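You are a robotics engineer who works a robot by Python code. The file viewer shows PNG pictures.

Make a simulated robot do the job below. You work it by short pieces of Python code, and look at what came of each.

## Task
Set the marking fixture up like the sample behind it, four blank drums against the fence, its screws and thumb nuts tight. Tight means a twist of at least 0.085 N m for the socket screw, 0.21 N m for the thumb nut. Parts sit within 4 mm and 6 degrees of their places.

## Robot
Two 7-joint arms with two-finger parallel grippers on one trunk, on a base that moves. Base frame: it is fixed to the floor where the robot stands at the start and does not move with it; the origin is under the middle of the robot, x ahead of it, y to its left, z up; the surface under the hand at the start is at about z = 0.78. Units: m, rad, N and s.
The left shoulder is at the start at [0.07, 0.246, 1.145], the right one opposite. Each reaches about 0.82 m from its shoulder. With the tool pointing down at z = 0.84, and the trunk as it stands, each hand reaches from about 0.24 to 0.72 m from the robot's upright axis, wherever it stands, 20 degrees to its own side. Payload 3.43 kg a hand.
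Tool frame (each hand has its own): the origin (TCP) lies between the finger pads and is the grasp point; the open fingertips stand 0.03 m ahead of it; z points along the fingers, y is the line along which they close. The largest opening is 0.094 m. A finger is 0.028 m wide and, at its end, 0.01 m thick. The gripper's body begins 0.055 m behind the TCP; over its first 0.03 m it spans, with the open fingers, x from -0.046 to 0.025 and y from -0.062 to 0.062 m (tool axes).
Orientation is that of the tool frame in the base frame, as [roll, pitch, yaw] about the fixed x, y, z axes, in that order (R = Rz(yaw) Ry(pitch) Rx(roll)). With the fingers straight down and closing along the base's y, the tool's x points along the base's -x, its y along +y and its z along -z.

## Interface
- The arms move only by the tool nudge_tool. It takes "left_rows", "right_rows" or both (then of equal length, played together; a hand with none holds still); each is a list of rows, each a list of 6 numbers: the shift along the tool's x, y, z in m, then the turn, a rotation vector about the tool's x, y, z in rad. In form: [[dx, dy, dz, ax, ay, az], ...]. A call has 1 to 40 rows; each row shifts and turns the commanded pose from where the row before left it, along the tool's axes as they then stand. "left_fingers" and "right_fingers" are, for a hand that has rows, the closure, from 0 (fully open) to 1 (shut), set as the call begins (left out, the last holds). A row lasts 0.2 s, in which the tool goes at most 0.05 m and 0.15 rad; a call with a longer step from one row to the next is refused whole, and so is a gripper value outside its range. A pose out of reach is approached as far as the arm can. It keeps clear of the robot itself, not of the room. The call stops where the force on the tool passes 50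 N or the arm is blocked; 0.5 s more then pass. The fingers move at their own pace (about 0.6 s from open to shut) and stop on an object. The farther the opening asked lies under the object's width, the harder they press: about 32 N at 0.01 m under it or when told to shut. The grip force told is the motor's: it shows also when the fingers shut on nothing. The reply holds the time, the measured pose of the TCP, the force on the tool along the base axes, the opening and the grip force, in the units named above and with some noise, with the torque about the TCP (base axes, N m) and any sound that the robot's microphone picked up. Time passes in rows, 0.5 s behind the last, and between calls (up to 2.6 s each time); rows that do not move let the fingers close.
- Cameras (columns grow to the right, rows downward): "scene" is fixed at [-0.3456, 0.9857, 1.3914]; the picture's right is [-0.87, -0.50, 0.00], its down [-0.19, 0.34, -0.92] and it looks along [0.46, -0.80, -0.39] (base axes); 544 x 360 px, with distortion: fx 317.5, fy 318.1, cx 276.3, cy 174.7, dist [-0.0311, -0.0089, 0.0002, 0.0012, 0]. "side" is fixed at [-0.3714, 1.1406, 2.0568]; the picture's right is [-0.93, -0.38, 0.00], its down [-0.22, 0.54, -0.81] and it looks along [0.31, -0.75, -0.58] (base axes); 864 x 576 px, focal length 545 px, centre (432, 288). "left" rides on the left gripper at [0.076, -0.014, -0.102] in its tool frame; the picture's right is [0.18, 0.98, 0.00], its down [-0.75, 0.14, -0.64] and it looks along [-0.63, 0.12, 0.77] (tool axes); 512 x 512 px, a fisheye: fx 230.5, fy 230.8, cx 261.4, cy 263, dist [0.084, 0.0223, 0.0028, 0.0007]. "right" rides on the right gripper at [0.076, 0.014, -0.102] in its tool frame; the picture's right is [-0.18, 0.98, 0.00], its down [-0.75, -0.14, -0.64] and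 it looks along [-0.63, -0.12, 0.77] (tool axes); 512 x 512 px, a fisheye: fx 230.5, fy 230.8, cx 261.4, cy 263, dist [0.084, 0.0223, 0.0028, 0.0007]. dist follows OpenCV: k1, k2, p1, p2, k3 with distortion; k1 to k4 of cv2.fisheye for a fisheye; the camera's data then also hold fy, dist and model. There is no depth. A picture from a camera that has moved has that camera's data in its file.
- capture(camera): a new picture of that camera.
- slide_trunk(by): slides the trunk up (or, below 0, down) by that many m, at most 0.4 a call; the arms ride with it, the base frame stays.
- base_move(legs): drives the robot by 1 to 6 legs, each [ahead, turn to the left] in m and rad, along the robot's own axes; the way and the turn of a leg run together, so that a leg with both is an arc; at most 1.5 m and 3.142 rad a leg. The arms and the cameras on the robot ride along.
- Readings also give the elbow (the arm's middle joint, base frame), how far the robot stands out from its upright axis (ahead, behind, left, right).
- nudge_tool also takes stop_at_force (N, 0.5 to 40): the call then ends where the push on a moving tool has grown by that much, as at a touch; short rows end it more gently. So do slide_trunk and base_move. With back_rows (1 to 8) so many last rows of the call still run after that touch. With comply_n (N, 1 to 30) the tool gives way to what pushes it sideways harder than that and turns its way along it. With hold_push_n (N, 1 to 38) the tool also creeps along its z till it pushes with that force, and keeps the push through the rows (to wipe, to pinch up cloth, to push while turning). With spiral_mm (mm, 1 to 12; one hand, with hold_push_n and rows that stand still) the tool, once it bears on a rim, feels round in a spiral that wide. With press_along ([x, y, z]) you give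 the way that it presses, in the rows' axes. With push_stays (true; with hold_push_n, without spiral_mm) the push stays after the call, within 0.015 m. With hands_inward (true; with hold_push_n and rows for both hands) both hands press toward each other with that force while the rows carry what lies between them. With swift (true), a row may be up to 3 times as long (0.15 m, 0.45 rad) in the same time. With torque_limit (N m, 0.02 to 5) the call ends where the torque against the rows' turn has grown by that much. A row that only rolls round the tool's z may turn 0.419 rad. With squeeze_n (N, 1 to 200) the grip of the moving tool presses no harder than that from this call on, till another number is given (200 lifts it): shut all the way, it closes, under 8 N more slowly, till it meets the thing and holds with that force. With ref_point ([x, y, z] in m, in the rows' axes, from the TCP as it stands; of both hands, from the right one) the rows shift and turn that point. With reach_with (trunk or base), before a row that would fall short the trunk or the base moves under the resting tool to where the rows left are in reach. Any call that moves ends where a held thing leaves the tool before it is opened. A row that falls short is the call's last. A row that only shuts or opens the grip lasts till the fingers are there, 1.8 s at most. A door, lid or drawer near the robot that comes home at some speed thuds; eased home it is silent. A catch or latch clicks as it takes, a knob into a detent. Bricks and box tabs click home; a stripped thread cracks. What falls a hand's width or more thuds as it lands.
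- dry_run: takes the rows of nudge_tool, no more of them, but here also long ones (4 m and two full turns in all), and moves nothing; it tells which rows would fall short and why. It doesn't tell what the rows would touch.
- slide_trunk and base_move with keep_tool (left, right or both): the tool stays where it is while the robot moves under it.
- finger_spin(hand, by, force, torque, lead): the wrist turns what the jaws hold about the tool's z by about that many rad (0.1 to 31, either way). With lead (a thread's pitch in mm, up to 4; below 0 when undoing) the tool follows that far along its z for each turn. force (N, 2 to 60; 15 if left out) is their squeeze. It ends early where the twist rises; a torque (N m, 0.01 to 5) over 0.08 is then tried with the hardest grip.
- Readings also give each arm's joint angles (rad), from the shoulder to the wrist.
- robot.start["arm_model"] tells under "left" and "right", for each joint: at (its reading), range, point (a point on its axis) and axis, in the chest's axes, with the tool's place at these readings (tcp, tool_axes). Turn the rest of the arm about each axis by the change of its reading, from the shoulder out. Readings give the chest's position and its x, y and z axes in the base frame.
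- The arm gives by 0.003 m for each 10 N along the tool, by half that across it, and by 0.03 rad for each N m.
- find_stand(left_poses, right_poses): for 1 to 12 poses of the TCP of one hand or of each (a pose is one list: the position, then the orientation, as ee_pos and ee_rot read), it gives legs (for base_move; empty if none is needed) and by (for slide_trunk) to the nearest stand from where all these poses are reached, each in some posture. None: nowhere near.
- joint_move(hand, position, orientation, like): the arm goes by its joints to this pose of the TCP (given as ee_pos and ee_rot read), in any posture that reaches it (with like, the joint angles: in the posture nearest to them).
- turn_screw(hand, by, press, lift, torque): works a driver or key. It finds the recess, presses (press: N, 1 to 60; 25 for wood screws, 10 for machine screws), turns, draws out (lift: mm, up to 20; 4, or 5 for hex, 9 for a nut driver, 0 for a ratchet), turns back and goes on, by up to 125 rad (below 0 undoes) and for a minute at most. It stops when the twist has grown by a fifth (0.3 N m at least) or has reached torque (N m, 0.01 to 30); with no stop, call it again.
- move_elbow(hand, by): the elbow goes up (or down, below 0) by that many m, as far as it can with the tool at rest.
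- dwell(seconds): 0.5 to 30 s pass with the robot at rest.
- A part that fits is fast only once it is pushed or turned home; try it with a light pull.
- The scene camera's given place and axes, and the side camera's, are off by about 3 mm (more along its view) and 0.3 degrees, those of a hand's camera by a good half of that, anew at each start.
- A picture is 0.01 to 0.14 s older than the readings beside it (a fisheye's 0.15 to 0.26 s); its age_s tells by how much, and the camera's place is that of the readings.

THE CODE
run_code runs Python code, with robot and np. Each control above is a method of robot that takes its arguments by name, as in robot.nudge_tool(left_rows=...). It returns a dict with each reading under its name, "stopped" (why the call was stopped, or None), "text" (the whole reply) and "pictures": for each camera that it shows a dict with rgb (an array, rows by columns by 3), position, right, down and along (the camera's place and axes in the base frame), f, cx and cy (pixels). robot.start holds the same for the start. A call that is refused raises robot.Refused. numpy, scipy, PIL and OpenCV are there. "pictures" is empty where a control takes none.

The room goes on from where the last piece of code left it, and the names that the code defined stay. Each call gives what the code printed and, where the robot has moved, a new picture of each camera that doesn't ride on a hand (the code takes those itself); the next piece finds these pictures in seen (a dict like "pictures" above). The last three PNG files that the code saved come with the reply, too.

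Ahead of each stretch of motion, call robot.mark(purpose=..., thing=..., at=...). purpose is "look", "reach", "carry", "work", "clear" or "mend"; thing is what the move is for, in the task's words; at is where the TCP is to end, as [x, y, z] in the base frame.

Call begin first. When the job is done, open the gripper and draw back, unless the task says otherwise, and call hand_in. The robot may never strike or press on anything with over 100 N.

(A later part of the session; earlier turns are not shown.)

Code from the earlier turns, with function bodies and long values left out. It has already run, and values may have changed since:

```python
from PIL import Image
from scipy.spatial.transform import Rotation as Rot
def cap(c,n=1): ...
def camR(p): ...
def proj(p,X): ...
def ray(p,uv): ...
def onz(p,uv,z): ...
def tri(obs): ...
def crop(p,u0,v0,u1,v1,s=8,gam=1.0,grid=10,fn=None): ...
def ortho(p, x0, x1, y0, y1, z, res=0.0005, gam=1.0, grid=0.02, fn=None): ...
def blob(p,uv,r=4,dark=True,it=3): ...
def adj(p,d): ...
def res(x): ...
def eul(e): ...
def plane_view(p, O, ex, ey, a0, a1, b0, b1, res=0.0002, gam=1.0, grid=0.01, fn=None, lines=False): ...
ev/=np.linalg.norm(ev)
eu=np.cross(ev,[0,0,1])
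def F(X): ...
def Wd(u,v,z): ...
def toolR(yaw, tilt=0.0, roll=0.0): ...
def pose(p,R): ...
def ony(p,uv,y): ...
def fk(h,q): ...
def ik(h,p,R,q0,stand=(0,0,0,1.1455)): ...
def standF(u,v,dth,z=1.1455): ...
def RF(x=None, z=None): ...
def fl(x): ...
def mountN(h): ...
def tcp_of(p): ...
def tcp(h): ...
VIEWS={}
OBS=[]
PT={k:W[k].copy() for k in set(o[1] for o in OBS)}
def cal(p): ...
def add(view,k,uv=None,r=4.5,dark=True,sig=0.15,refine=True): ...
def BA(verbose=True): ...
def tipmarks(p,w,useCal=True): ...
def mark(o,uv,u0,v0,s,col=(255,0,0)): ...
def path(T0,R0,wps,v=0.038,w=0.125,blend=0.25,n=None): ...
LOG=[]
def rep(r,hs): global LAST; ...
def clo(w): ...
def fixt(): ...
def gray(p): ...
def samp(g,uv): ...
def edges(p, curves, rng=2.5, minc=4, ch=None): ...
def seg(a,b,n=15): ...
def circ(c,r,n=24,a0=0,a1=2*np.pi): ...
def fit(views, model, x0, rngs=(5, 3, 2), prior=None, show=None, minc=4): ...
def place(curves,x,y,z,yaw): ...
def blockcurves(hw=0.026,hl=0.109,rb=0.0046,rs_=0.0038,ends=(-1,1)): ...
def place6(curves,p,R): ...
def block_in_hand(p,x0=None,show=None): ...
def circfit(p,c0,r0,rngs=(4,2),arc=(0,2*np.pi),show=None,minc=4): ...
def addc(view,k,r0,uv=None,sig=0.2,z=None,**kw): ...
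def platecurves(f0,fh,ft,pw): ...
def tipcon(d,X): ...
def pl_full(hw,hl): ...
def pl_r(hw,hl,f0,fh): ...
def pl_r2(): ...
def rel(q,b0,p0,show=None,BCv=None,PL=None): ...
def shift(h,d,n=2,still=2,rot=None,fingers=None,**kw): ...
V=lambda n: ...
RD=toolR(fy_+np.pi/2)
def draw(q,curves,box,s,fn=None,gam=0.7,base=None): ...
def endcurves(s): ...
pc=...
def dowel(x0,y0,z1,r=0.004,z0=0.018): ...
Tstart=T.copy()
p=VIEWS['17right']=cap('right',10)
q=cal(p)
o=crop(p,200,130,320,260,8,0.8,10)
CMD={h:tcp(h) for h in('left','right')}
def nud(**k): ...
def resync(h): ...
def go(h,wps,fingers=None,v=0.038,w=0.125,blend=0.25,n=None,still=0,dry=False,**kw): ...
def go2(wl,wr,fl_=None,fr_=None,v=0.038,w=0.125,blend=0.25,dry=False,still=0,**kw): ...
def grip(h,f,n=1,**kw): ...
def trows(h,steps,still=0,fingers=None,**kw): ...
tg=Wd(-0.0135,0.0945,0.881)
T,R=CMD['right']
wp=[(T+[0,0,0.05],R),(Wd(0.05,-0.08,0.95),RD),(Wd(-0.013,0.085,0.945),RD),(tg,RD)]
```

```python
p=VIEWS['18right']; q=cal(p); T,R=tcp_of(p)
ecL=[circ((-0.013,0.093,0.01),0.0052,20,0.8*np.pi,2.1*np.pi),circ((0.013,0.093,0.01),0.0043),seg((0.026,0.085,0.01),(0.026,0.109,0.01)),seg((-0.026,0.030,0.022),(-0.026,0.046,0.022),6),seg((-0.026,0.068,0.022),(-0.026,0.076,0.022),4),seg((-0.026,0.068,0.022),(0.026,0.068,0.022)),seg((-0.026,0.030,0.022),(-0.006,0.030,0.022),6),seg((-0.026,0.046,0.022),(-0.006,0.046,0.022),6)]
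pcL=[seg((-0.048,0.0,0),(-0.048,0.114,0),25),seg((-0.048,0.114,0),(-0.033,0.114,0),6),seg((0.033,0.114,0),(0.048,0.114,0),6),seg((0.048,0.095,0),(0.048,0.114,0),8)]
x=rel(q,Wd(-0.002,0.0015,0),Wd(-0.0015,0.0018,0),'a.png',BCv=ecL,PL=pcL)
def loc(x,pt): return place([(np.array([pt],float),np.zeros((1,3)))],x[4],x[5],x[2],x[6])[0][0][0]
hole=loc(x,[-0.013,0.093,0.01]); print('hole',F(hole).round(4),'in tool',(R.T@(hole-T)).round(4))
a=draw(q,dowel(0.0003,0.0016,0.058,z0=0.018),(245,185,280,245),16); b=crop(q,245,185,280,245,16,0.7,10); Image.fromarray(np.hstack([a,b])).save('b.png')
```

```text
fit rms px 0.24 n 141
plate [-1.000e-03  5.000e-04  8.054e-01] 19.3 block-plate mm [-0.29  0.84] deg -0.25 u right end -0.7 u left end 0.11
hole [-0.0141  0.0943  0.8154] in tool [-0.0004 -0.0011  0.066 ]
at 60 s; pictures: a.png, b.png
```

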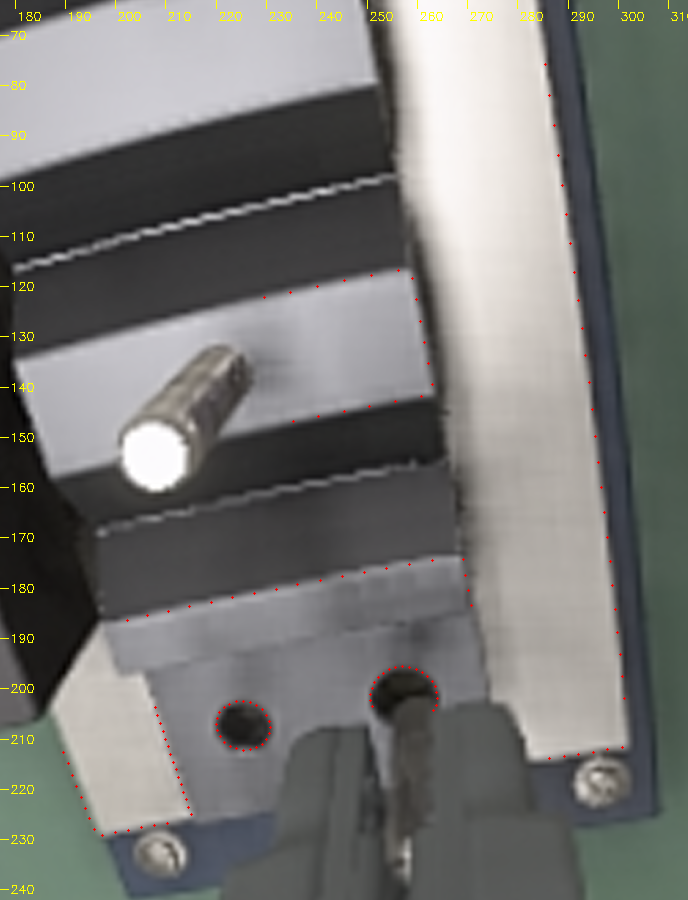

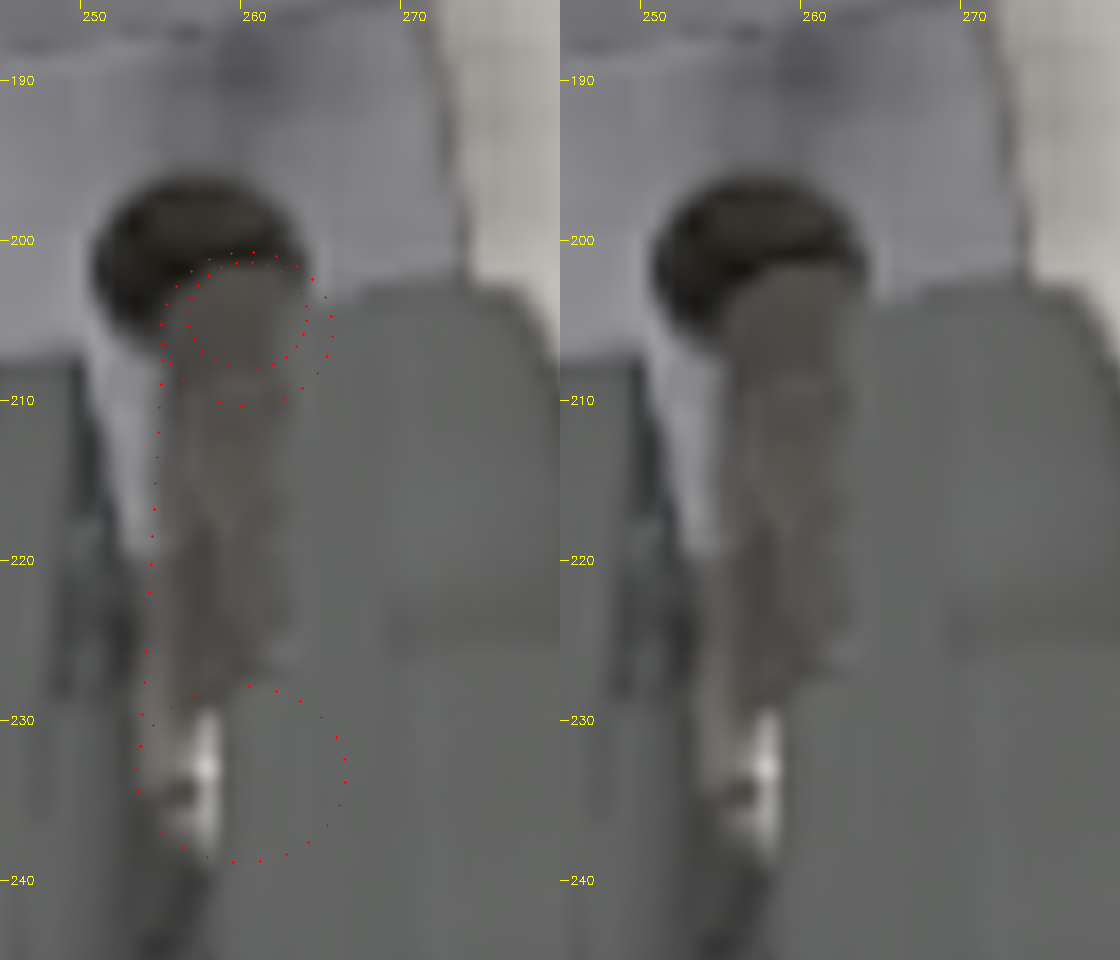

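```python
Tstart=T.copy()
robot.mark(purpose='work',thing='second dowel pin',at=fl(T+[0,0,-0.035]))
trows('right',[((-0.0008,-0.0026,0.003),2),((0,0,0.0035),2),((0,0,0.027),8),((0,0,0.004),3)],stop_at_force=9,still=1)
T,R=tcp('right'); print('travel',Tstart[2]-T[2])
p=cap('right',8); crop(p,200,150,330,280,7,0.7,10,'a.png')
```

```text
t=64.0 stopped=None
 right F=[-0.0145  0.096   0.8483] z=[ 0.001  0.002 -1.   ] x=[ 0.005 -1.    -0.002] f=[-2.   2.4  5.6] tq=[-0.02, 0.03, -0.03] w=0.0064 grip=31.9 q=[1.915, -0.272, 0.948, 1.485, -0.787, -1.094, 0.305]
  >> right joints allow a turn about the tool's z of: [0.698, -3.665]
  err right [-2.9  0.9  4.6] [ 1.4 -2.9 -3.6]
travel 0.03308505538768869
at 64 s; pictures: scene, side, a.png
```

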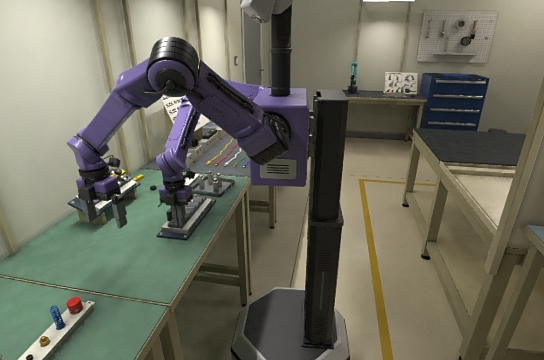

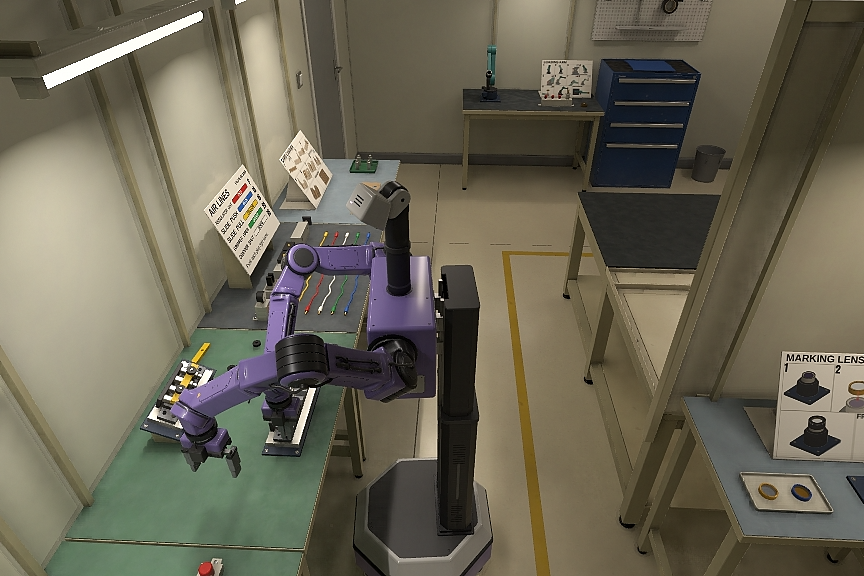

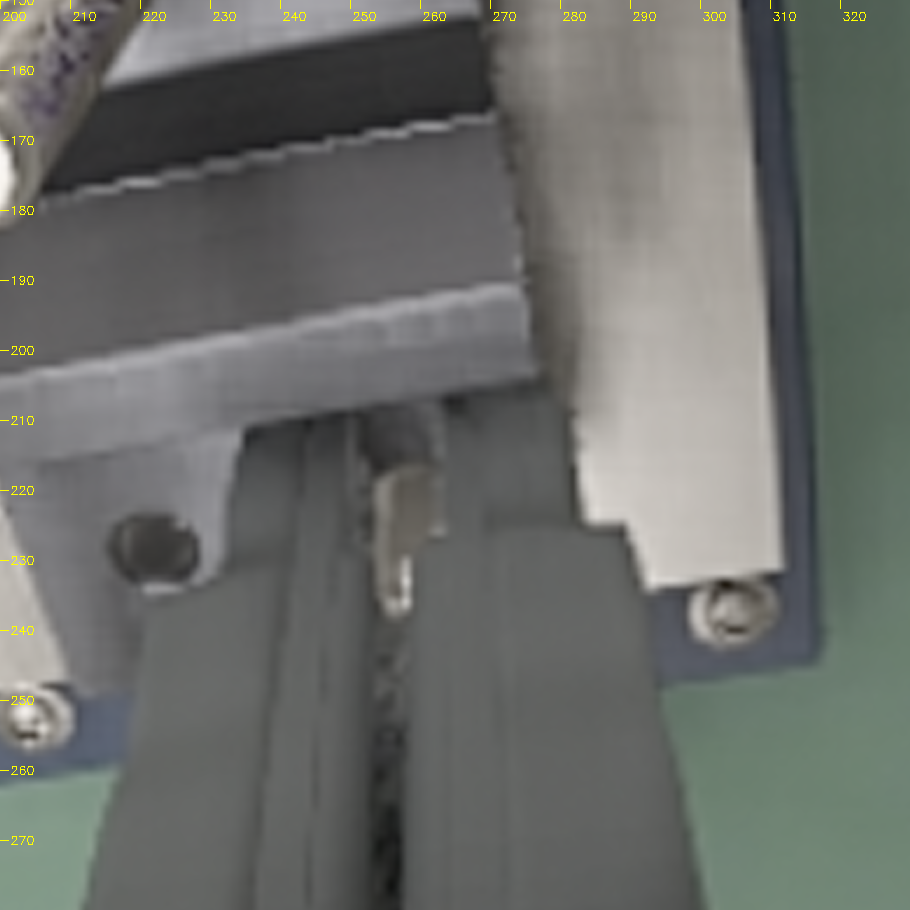

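```python
robot.mark(purpose='clear',thing='second dowel pin',at=fl(T+[0,0,0.07]))
trows('right',[((0,0.0015,-0.0035),1)])
grip('right',clo(0.020),1)
resync('right'); T,R=CMD['right']; CMD['right']=(T,RD@Rot.from_rotvec(0.5*Rot.from_matrix(RD.T@R).as_rotvec()).as_matrix())
tg=Wd(0.1303,-0.2935,0.8283)
robot.mark(purpose='reach',thing='socket screw',at=fl(tg))
go('right',[(Wd(-0.014,0.096,0.925),RD),(Wd(0.03,-0.06,0.925),RD),(tg+[0,0,0.045],RD),(tg+[0,0,0.012],RD)],v=0.04,still=4,blend=0.3)
p=VIEWS['19right']=cap('right',12); q=cal(p); T,R=tcp_of(p)
crop(p,200,130,320,260,8,0.6,10,'a.png')
```

```text
t=64.6 stopped=None
 right F=[-0.0146  0.0959  0.8484] z=[ 0.001  0.004 -1.   ] x=[ 0.006 -1.    -0.004] f=[ 1.1  3.  -0.8] tq=[0.13, 0.0, 0.03] w=0.0064 grip=31.8 q=[1.918, -0.271, 0.948, 1.492, -0.789, -1.089, 0.307]
  >> right joints allow a turn about the tool's z of: [0.698, -3.665]
  err right [-1.6  0.8  1.3] [ 1.4 -4.4 -4.2]
t=65.1 stopped=None
 right F=[-0.0139  0.0949  0.8481] z=[ 0.001  0.005 -1.   ] x=[ 0.005 -1.    -0.005] f=[0.6 0.4 0.8] tq=[-0.02, 0.02, 0.0] w=0.0205 grip=0.0 q=[1.922, -0.269, 0.948, 1.497, -0.789, -1.089, 0.307]
  >> right joints allow a turn about the tool's z of: [0.698, -3.665]
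  err right [-0.9 -0.3  1. ] [ 2.  -5.5 -3.4]
t=69.2 stopped=None
 right F=[ 0.1296 -0.2925  0.8385] z=[-0.001  0.    -1.   ] x=[ 0.007 -1.    -0.   ] f=[-0.8 -0.2  1.3] tq=[-0.03, 0.01, 0.02] w=0.0205 grip=0.0 q=[2.03, 0.815, 0.642, 1.813, -1.059, -1.112, -0.391]
  >> right joints allow a turn about the tool's z of: [4.887, -2.618]
  err right [-0.7  1.  -1.8] [-1.3 -0.2 -5.7]
at 69 s; pictures: scene, side, a.png
```

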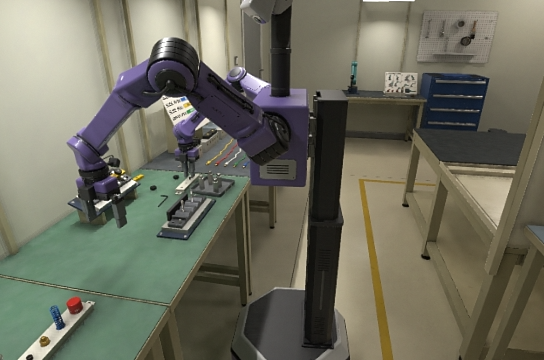

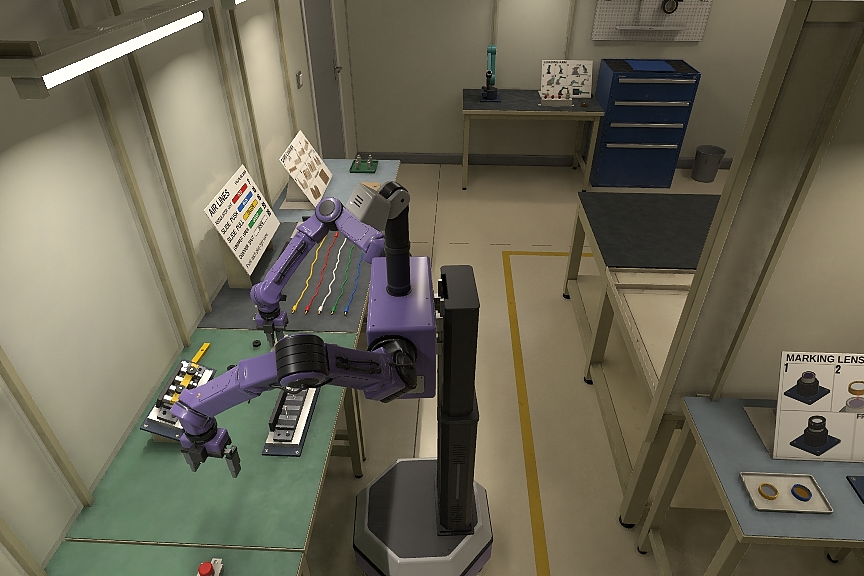

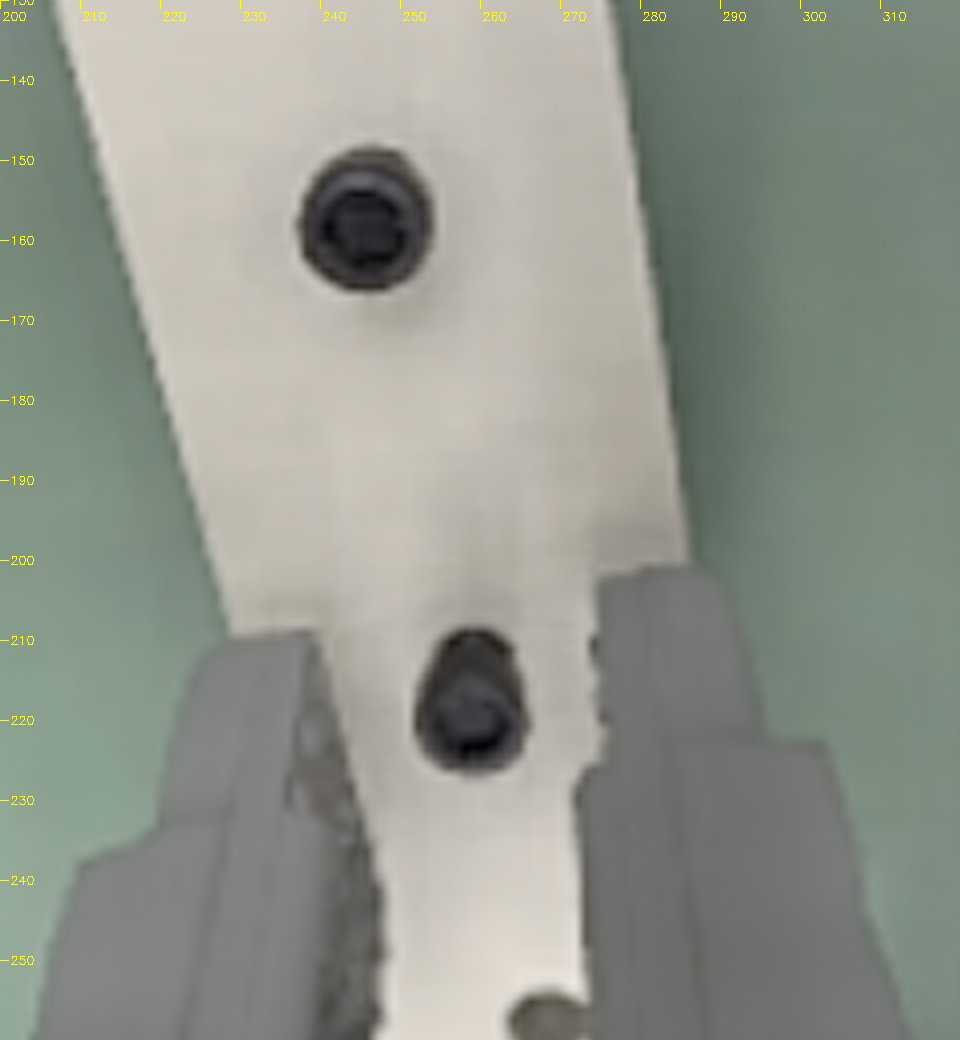

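```python
addc('19right','S1',0.005,(259,220.6),rngs=(2,1.5),sig=0.2,arc=(0.15*np.pi,1.1*np.pi)); addc('19right','S2',0.005,(245.5,158.6),rngs=(2,1.5),sig=0.3)
BA(['S1','S2']); q=cal(p)
for k in('S1','S2'): print(k,(R.T@(onz(q,[o[2] for o in OBS if o[0]=='19right' and o[1]==k][0],PT[k][2])-T)).round(4))
def screw(c,L=0.016): return [circ(c,0.005),circ(np.array(c)-[0,0,0.006],0.005),circ((c[0],c[1],0.7955),0.0035)]
c1=onz(q,[o[2] for o in OBS if o[0]=='19right' and o[1]=='S1'][0],PT['S1'][2])
a=draw(q,screw(c1),(245,200,275,235),20,gam=0.5); Image.fromarray(np.hstack([a,crop(q,245,200,275,235,20,0.5,10)])).save('a.png')
plane_view(q,T+R[:,0]*0.0136,R[:,1],R[:,2],-0.03,0.03,0,0.04,0.0001,0.6,lines=True,grid=0.005,fn='b.png')
```

```text
fit rms px 0.15 n 32
  r 0.00492 F [ 0.1288 -0.2922  0.8037] 19right S1 [259.01 220.75] shift [0. 0.] d 0
fit rms px 0.32 n 32
  r 0.0052 F [ 0.1288 -0.335   0.8034] 19right S2 [245.65 157.93] shift [0. 0.] d 0
left cal mm/mrad [ 2.    0.48 -1.23 -4.37 -2.16 -0.09] sd [0.32 0.43 0.47 0.9  0.75 0.55]
right cal mm/mrad [ 2.73 -0.47  1.26  2.64  1.92  2.45] sd [0.43 0.45 0.54 1.02 1.08 0.57]
S1 [ 0.1292 -0.293   0.8048] [('0right', [0.5, -0.3]), ('0left', [-0.3, 0.6]), ('0side', [0.2, -0.6]), ('1right', [-0.2, 0.2]), ('6right', [-0.1, 0.2]), ('14right', [-0.1, -0.2]), ('8right', [-0.5, 1.6]), ('15right', [0.5, 0.1]), ('17right', [1.1, 1.4]), ('19right', [-0.8, -0.1])]
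S2 [ 0.1289 -0.3353  0.8047] [('0right', [-0.1, -0.3]), ('0left', [-0.2, 0.4]), ('0side', [0.3, -0.3]), ('1right', [-0.2, 0.0]), ('6right', [0.1, -0.2]), ('8right', [0.1, 1.7]), ('14right', [0.8, -0.1]), ('19right', [-0.6, 0.0])]
S1 [0.0004 0.0009 0.0337]
S2 [0.0428 0.0012 0.0338]
at 69 s; pictures: a.png, b.png
```

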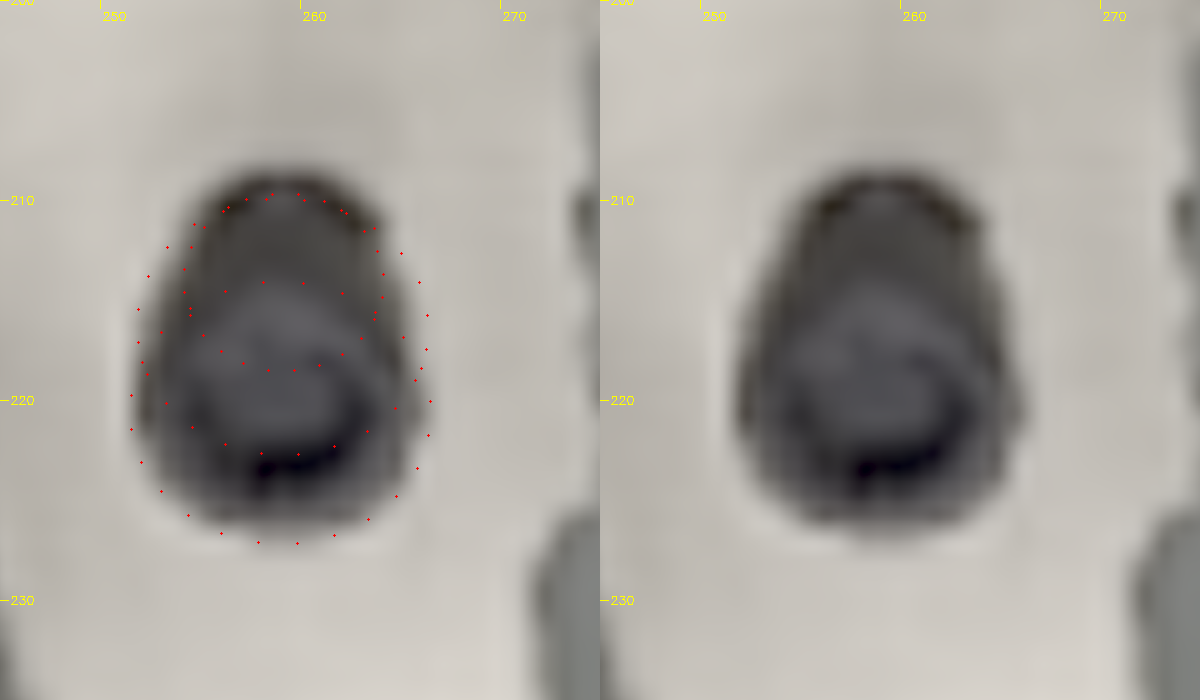

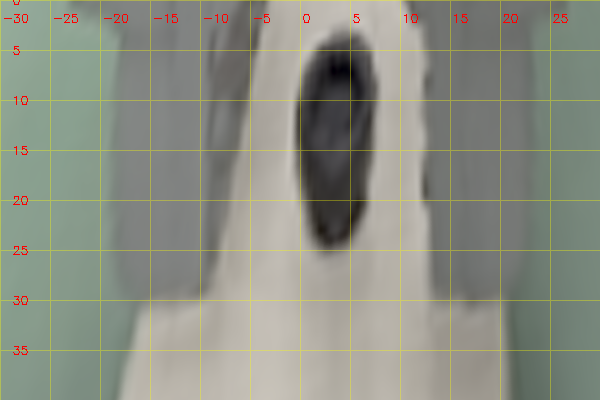

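```python
trows('right',[((0.0003,-0.0006,0.010),2)])
grip('right',1.0,2)
tg=Wd(-0.0133,-0.0917,0.872)
robot.mark(purpose='carry',thing='socket screw',at=fl(tg+[0,0,-0.022]))
T,R=CMD['right']
go('right',[(T+[0,0,0.045],R),(Wd(0.11,-0.19,0.885),RD),(tg+[0,0,0.018],RD),(tg,RD)],v=0.03,still=4,blend=0.35)
VIEWS['20right']=cap('right',12); crop(VIEWS['20right'],180,140,340,270,7,0.6,10,'a.png')
```

```text
t=70.1 stopped=None
 right F=[ 0.1308 -0.2936  0.8292] z=[-0.001 -0.002 -1.   ] x=[ 0.004 -1.     0.002] f=[ 0.8 -0.1 -0.1] tq=[0.0, -0.02, 0.0] w=0.0205 grip=0.0 q=[2.004, 0.803, 0.639, 1.794, -1.073, -1.087, -0.4]
  >> right joints allow a turn about the tool's z of: [4.887, -2.618]
  err right [ 0.2 -0.2 -0.3] [-1.2  1.8 -2.1]
t=70.8 stopped=None
 right F=[ 0.1308 -0.2935  0.8292] z=[-0.002 -0.002 -1.   ] x=[ 0.004 -1.     0.002] f=[ 0.8 -0.1  0.5] tq=[0.02, 0.0, 0.01] w=0.0089 grip=31.6 q=[2.004, 0.803, 0.641, 1.794, -1.072, -1.087, -0.401]
  >> right joints allow a turn about the tool's z of: [4.887, -2.618]
  err right [ 0.1 -0.  -0.2] [-1.1  1.6 -1.6]
t=74.5 stopped=None
 right F=[-0.0132 -0.0917  0.8731] z=[-0.002 -0.002 -1.   ] x=[ 0.006 -1.     0.002] f=[-0.3 -0.8 -0.8] tq=[0.0, 0.0, -0.04] w=0.0089 grip=31.6 q=[2.128, 0.291, 0.808, 2.115, -1.056, -0.977, 0.298]
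  >> right joints allow a turn about the tool's z of: [3.142, -3.491]
  err right [ 0.1 -0.   1.1] [-2.1  1.8 -4.7]
at 75 s; pictures: scene, side, a.png
```

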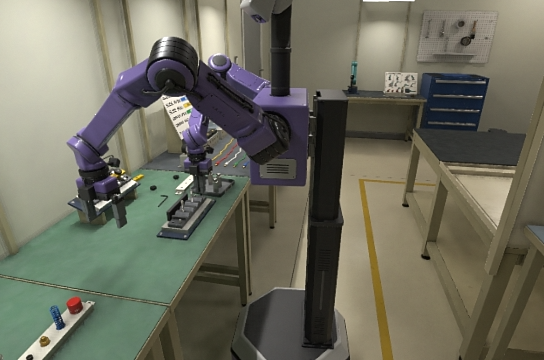

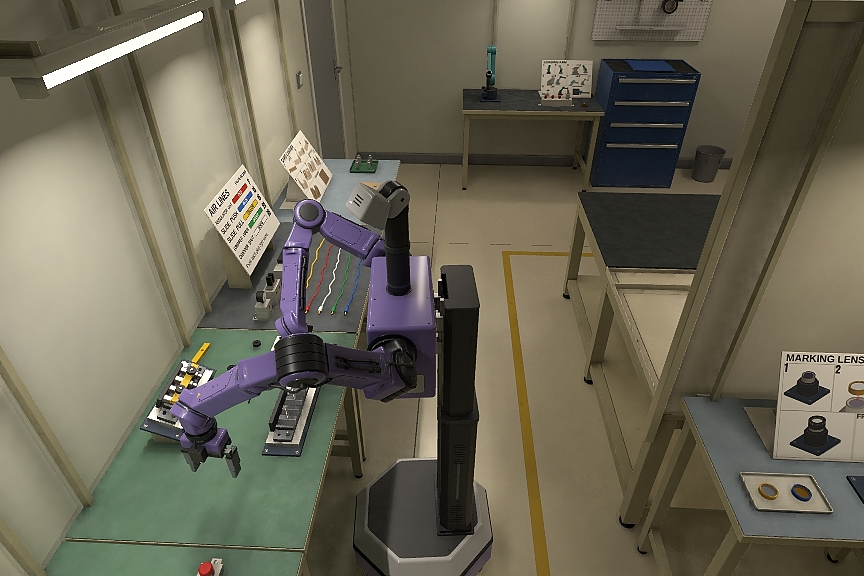

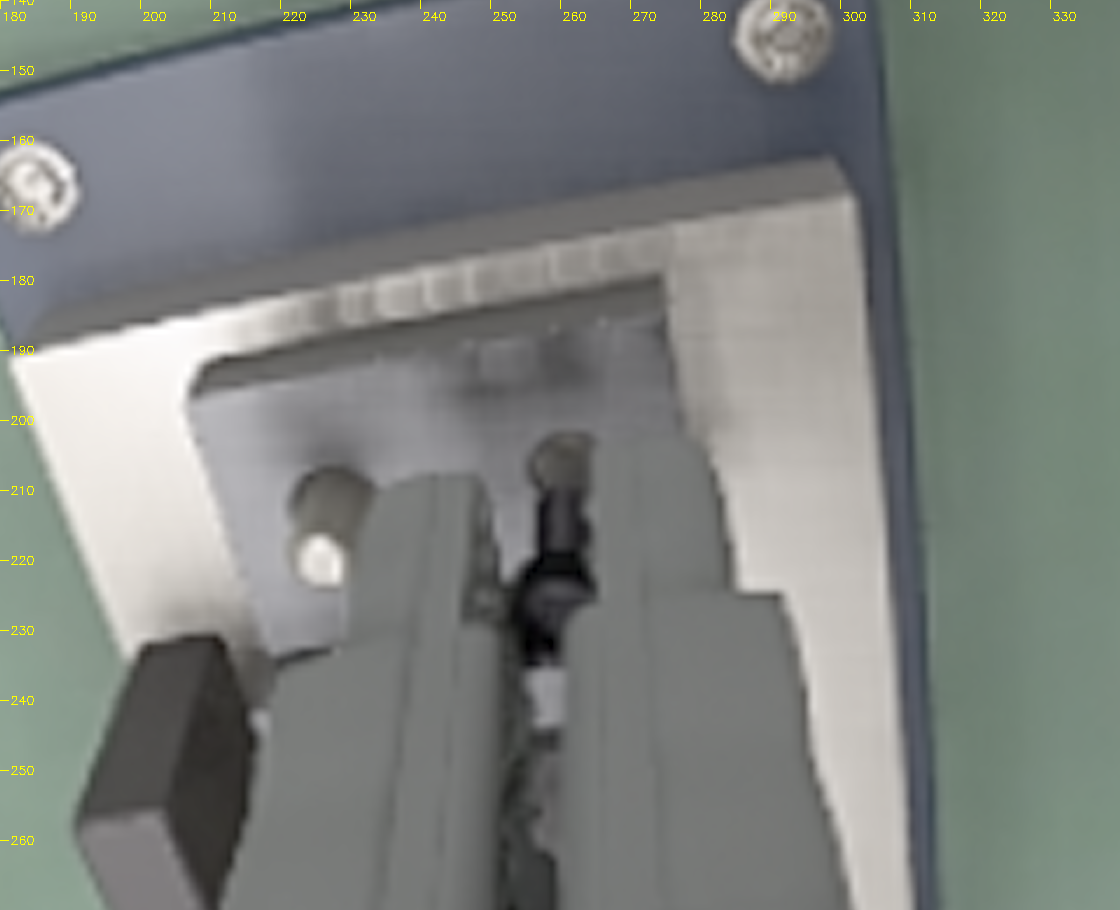

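```python
p=VIEWS['20right']; q=cal(p); T,R=tcp_of(p)
ec2=[circ((-0.013,-0.093,0.01),0.0043,16,-0.4*np.pi,0.3*np.pi),circ((-0.013,-0.093,0.01),0.0043,8,1.3*np.pi,1.6*np.pi),seg((-0.026,-0.109,0),(0.026,-0.109,0)),seg((-0.026,-0.109,0.01),(-0.026,-0.098,0.01),6),seg((0.026,-0.109,0.01),(0.026,-0.08,0.01))]
x=rel(q,Wd(-0.001,0.0015,0),Wd(-0.001,0.0015,0),'a.png',BCv=ec2,PL=pc)
hole=loc(x,[-0.013,-0.093,0.01]); print('hole',F(hole).round(4),'in tool',(R.T@(hole-T)).round(4))
def screwm(x0,y0,z0,L): return place6([circ((x0,y0,z0),0.005),circ((x0,y0,z0+0.006),0.005),circ((x0,y0,z0+0.006+L),0.0025),seg((x0,y0-0.003,z0+0.006),(x0,y0-0.003,z0+0.006+L),8),seg((x0,y0+0.003,z0+0.006),(x0,y0+0.003,z0+0.006+L),8)],T,R)
a=draw(q,screwm(0,0.0016,0.0244,0.016),(245,195,275,240),18,gam=0.5); b=crop(q,245,195,275,240,18,0.5,10); Image.fromarray(np.hstack([a,b])).save('b.png')
print('dowel top',F(onz(q,(225.7,219.8),x[2]+0.024)),F(loc(x,[0.013,-0.093,0.024])))
```

```text
fit rms px 0.19 n 125
plate [-0.0021  0.0024  0.8039] 19.27 block-plate mm [1.15 0.44] deg -0.56 u right end 0.24 u left end 2.06
hole [-0.0148 -0.09    0.8139] in tool [-0.0018  0.0014  0.0592]
dowel top [ 0.01070908 -0.09100064  0.82792477] [ 0.01122376 -0.09022816  0.82792477]
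at 75 s; pictures: a.png, b.png
```

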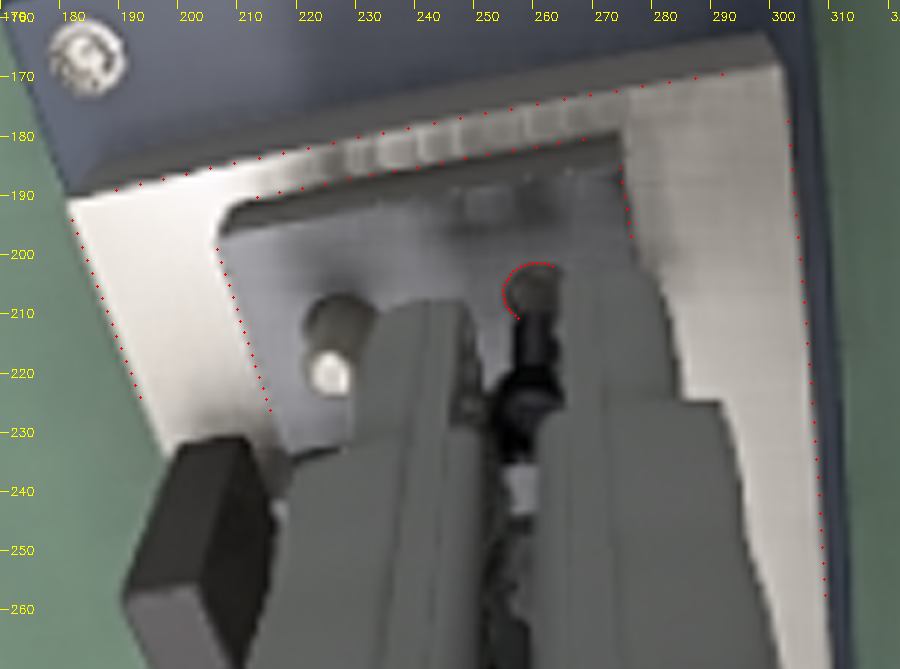

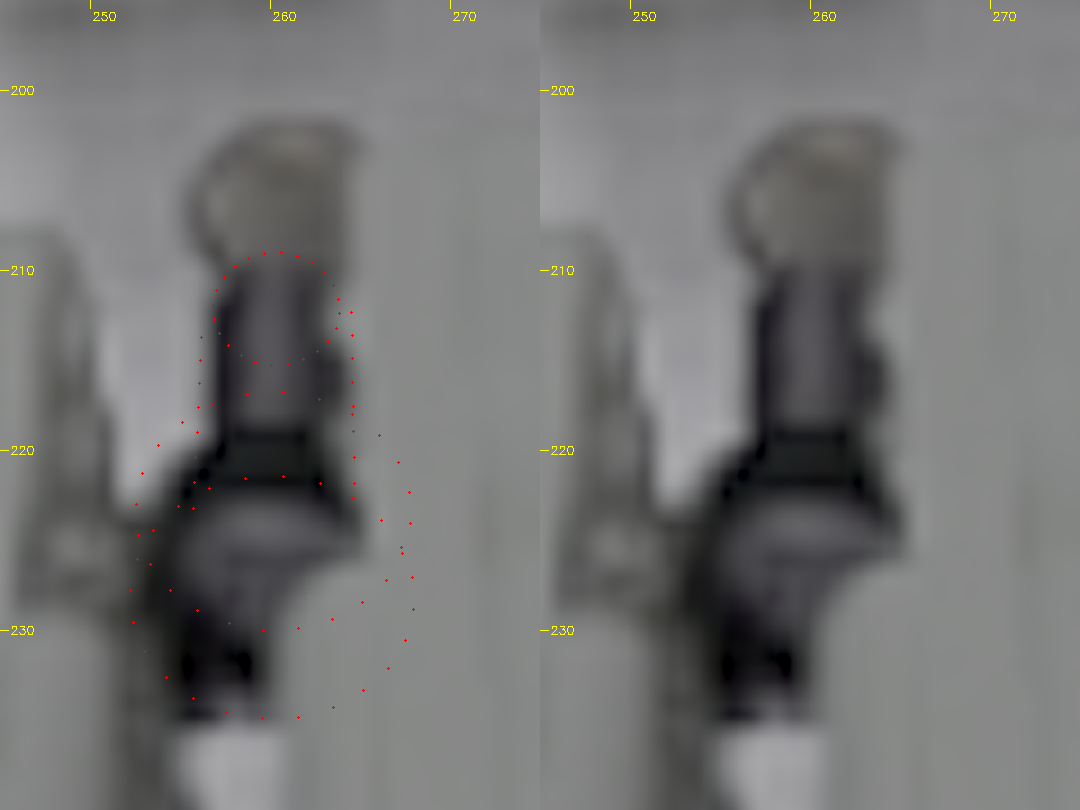

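```python
Tstart=T.copy()
trows('right',[((-0.0012,-0.0001,0.008),2),((0,0,0.012),3),((0,0,0.007),4)],stop_at_force=4,still=1)
T,R=tcp('right'); print('travel',Tstart[2]-T[2])
p=cap('right',8); crop(p,200,170,320,270,8,0.6,10,'a.png')
```

```text
t=76.9 stopped=stopped in row 9 (right hand): the force on the tool changed by as much as was asked; the commanded pose now lies on the row's line, as far along as the tool got
 right F=[-0.0133 -0.0901  0.8481] z=[-0.001 -0.001 -1.   ] x=[ 0.005 -1.     0.001] f=[-0.5 -0.6  0. ] tq=[0.01, 0.01, 0.02] w=0.0089 grip=31.3 q=[2.07, 0.257, 0.784, 2.087, -1.129, -0.935, 0.325]
  >> right joints allow a turn about the tool's z of: [3.142, -3.491]
  >> stopped in row 9 (right hand): the force on the tool changed by as much as was asked; the commanded pose now lies on the row's line, as far along as the tool got
  err right [-0.1  0.5  2.7] [-0.9  0.4 -2.8]
travel 0.025006629315582507
at 77 s; pictures: scene, side, a.png
```

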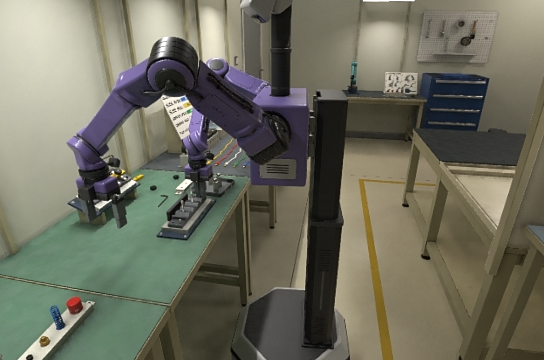

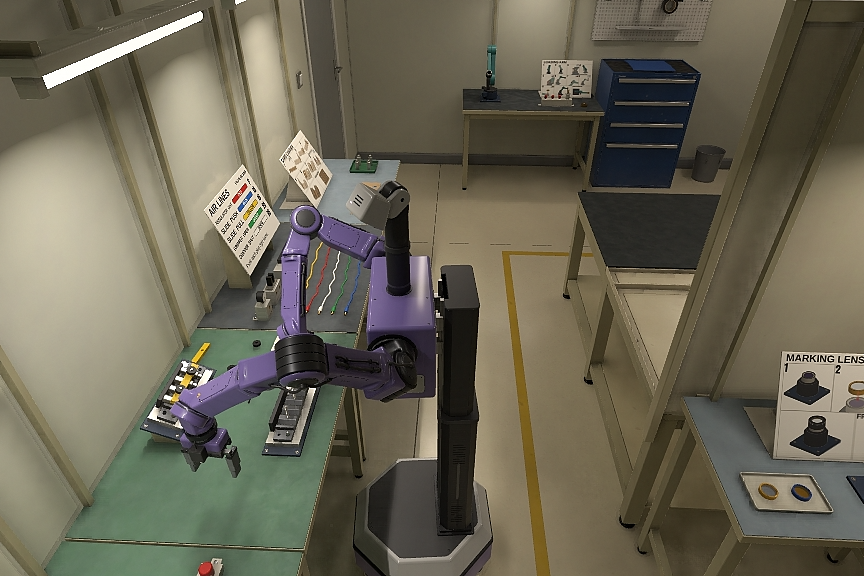

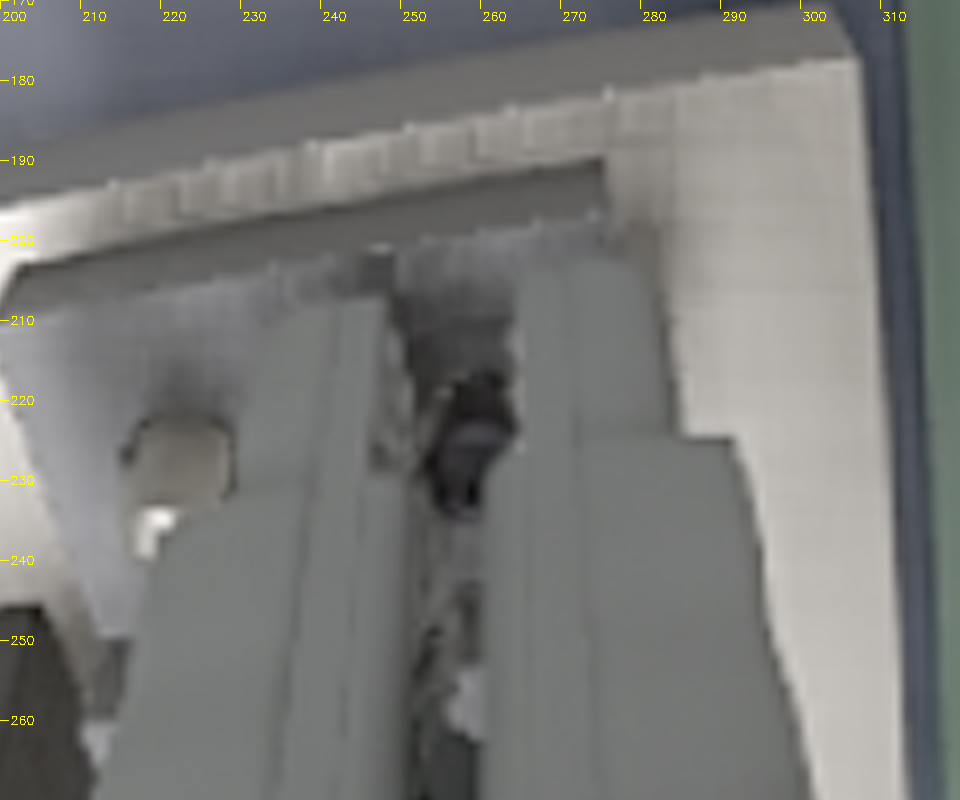

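```python
SCR={'R':T+R@[-0.0003,0.0017,0.0244]}
robot.mark(purpose='clear',thing='socket screw',at=fl(T+[0,0,0.04]))
grip('right',clo(0.017),1)
tg=Wd(0.1306,-0.3360,0.8292)
robot.mark(purpose='reach',thing='second socket screw',at=fl(tg))
T,R=CMD['right']
go('right',[(T+[0,0,0.045],RD),(Wd(0.11,-0.21,0.893),RD),(tg+[0,0,0.045],RD),(tg+[0,0,0.010],RD)],v=0.036,still=4,blend=0.35)
p=VIEWS['21right']=cap('right',12); q=cal(p); T,R=tcp_of(p)
c,r_=circfit(q,T+R@[0,0.0012,T[2]-0.8048],0.005,rngs=(3,2,1.5),arc=(0.15*np.pi,1.1*np.pi),show='a.png'); print(r_,(R.T@(c-T)).round(4))
```

```text
t=77.4 stopped=None
 right F=[-0.0111 -0.0898  0.8487] z=[ 0.    -0.001 -1.   ] x=[ 0.004 -1.     0.001] f=[-0.3  0.2  0.1] tq=[0.01, -0.05, 0.01] w=0.0171 grip=0.1 q=[2.068, 0.257, 0.784, 2.084, -1.126, -0.937, 0.321]
  >> right joints allow a turn about the tool's z of: [3.142, -3.491]
  err right [2.2 0.2 0.6] [ 0.9  0.7 -1.8]
t=81.1 stopped=None
 right F=[ 0.1293 -0.3374  0.8377] z=[-0.001 -0.002 -1.   ] x=[-0.004 -1.     0.002] f=[-1.3 -0.5  0.6] tq=[0.0, 0.01, -0.01] w=0.0171 grip=0.0 q=[2.068, 0.913, 0.581, 1.806, -1.07, -1.117, -0.485]
  >> right joints allow a turn about the tool's z of: [5.061, -2.618]
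  err right [-1.3 -1.4 -1.5] [-1.1  1.6  4.7]
fit rms px 0.16 n 32
0.004783665527691864 [-0.0026  0.0007  0.0329]
at 81 s; pictures: scene, side, a.png
```

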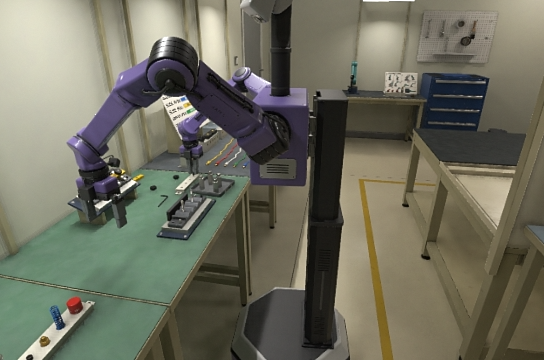

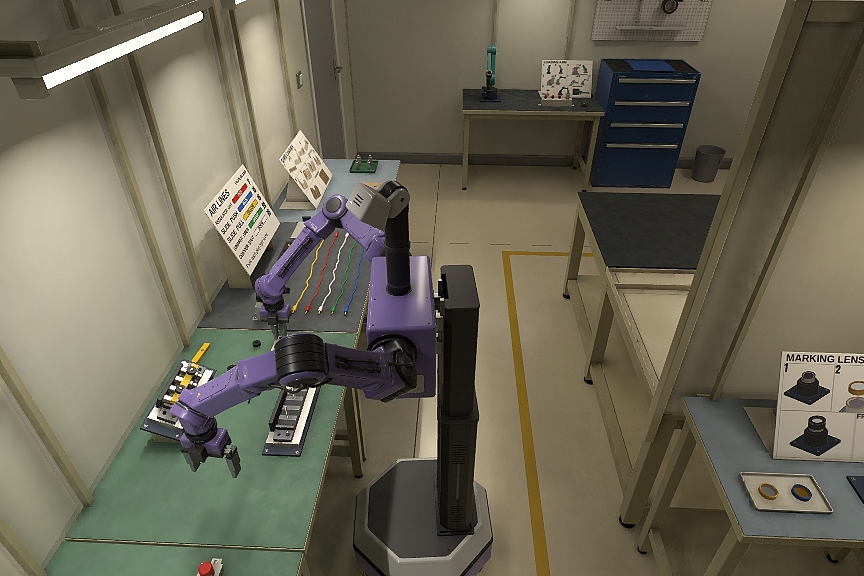

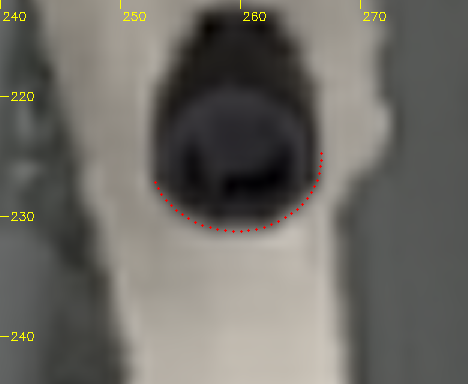

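```python
trows('right',[((-0.0024,-0.0008,0.0088),2)])
grip('right',1.0,2)
tg=Wd(0.0128,0.0948,0.872)
robot.mark(purpose='carry',thing='second socket screw',at=fl(tg+[0,0,-0.023]))
T,R=CMD['right']
go('right',[(T+[0,0,0.045],R),(Wd(0.09,-0.12,0.93),RD),(Wd(0.02,0.09,0.925),RD),(tg,RD)],v=0.038,still=4,blend=0.35)
p=VIEWS['22right']=cap('right',12); q=cal(p); T,R=tcp_of(p)
ecL2=[circ((0.013,0.093,0.01),0.0043,16,1.1*np.pi,2.2*np.pi),seg((0.026,0.085,0.01),(0.026,0.093,0.01),4),seg((-0.026,0.030,0.022),(-0.026,0.046,0.022),6),seg((-0.026,0.068,0.022),(-0.026,0.076,0.022),4),seg((-0.026,0.085,0.01),(-0.026,0.109,0.01),8),seg((-0.026,0.068,0.022),(-0.008,0.068,0.022)),seg((0.008,0.030,0.022),(0.026,0.030,0.022),6),seg((0.008,0.046,0.022),(0.026,0.046,0.022),6),seg((-0.026,0.030,0.022),(-0.016,0.030,0.022),4)]
pcL2=[seg((-0.048,0.0,0),(-0.048,0.114,0),25),seg((-0.048,0.114,0),(-0.035,0.114,0),6),seg((0.038,0.114,0),(0.048,0.114,0),6),seg((0.048,0.098,0),(0.048,0.114,0),8)]
x=rel(q,Wd(-0.001,0.0012,0),Wd(-0.001,0.0012,0),'a.png',BCv=ecL2,PL=pcL2)
hole=loc(x,[0.013,0.093,0.01]); print('hole',F(hole).round(4),'in tool',(R.T@(hole-T)).round(4))
a=draw(q,screwm(0,0.0016,0.0244,0.016),(245,195,275,240),18,gam=0.5); b=crop(q,245,195,275,240,18,0.5,10); Image.fromarray(np.hstack([a,b])).save('b.png')
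```

```text
t=81.9 stopped=None
 right F=[ 0.1304 -0.3345  0.8298] z=[-0.004 -0.002 -1.   ] x=[-0.004 -1.     0.002] f=[-0.6 -0.8 -1. ] tq=[0.01, 0.01, -0.03] w=0.0171 grip=0.0 q=[2.032, 0.908, 0.602, 1.794, -1.087, -1.11, -0.478]
  >> right joints allow a turn about the tool's z of: [5.061, -2.618]
  err right [-0.5 -0.3 -0. ] [-3.3  2.1  4. ]
t=82.7 stopped=None
 right F=[ 0.1304 -0.3344  0.8299] z=[-0.003 -0.002 -1.   ] x=[-0.004 -1.     0.002] f=[0.4 0.5 0.9] tq=[-0.01, 0.0, 0.01] w=0.0089 grip=31.6 q=[2.03, 0.908, 0.604, 1.792, -1.086, -1.11, -0.48]
  >> right joints allow a turn about the tool's z of: [5.061, -2.618]
  err right [-0.2 -0.1  0.1] [-2.3  1.5  3.1]
t=87.0 stopped=None
 right F=[0.0125 0.0949 0.8719] z=[-0.002 -0.003 -1.   ] x=[-0.003 -1.     0.003] f=[-0.  -0.1 -0.6] tq=[0.03, -0.01, 0.02] w=0.0089 grip=31.4 q=[1.957, -0.257, 0.949, 1.431, -0.688, -1.147, 0.229]
  >> right joints allow a turn about the tool's z of: [0.873, -3.665]
  err right [-0.3  0.1 -0.1] [-1.6  2.8  4. ]
fit rms px 0.31 n 114
plate [-1.600e-03  8.000e-04  8.048e-01] 19.42 block-plate mm [-0.54  0.82] deg -0.25 u right end -0.95 u left end -0.13
hole [0.0109 0.0946 0.8148] in tool [0.0001 0.0016 0.057 ]
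at 87 s; pictures: scene, side, a.png, b.png
```

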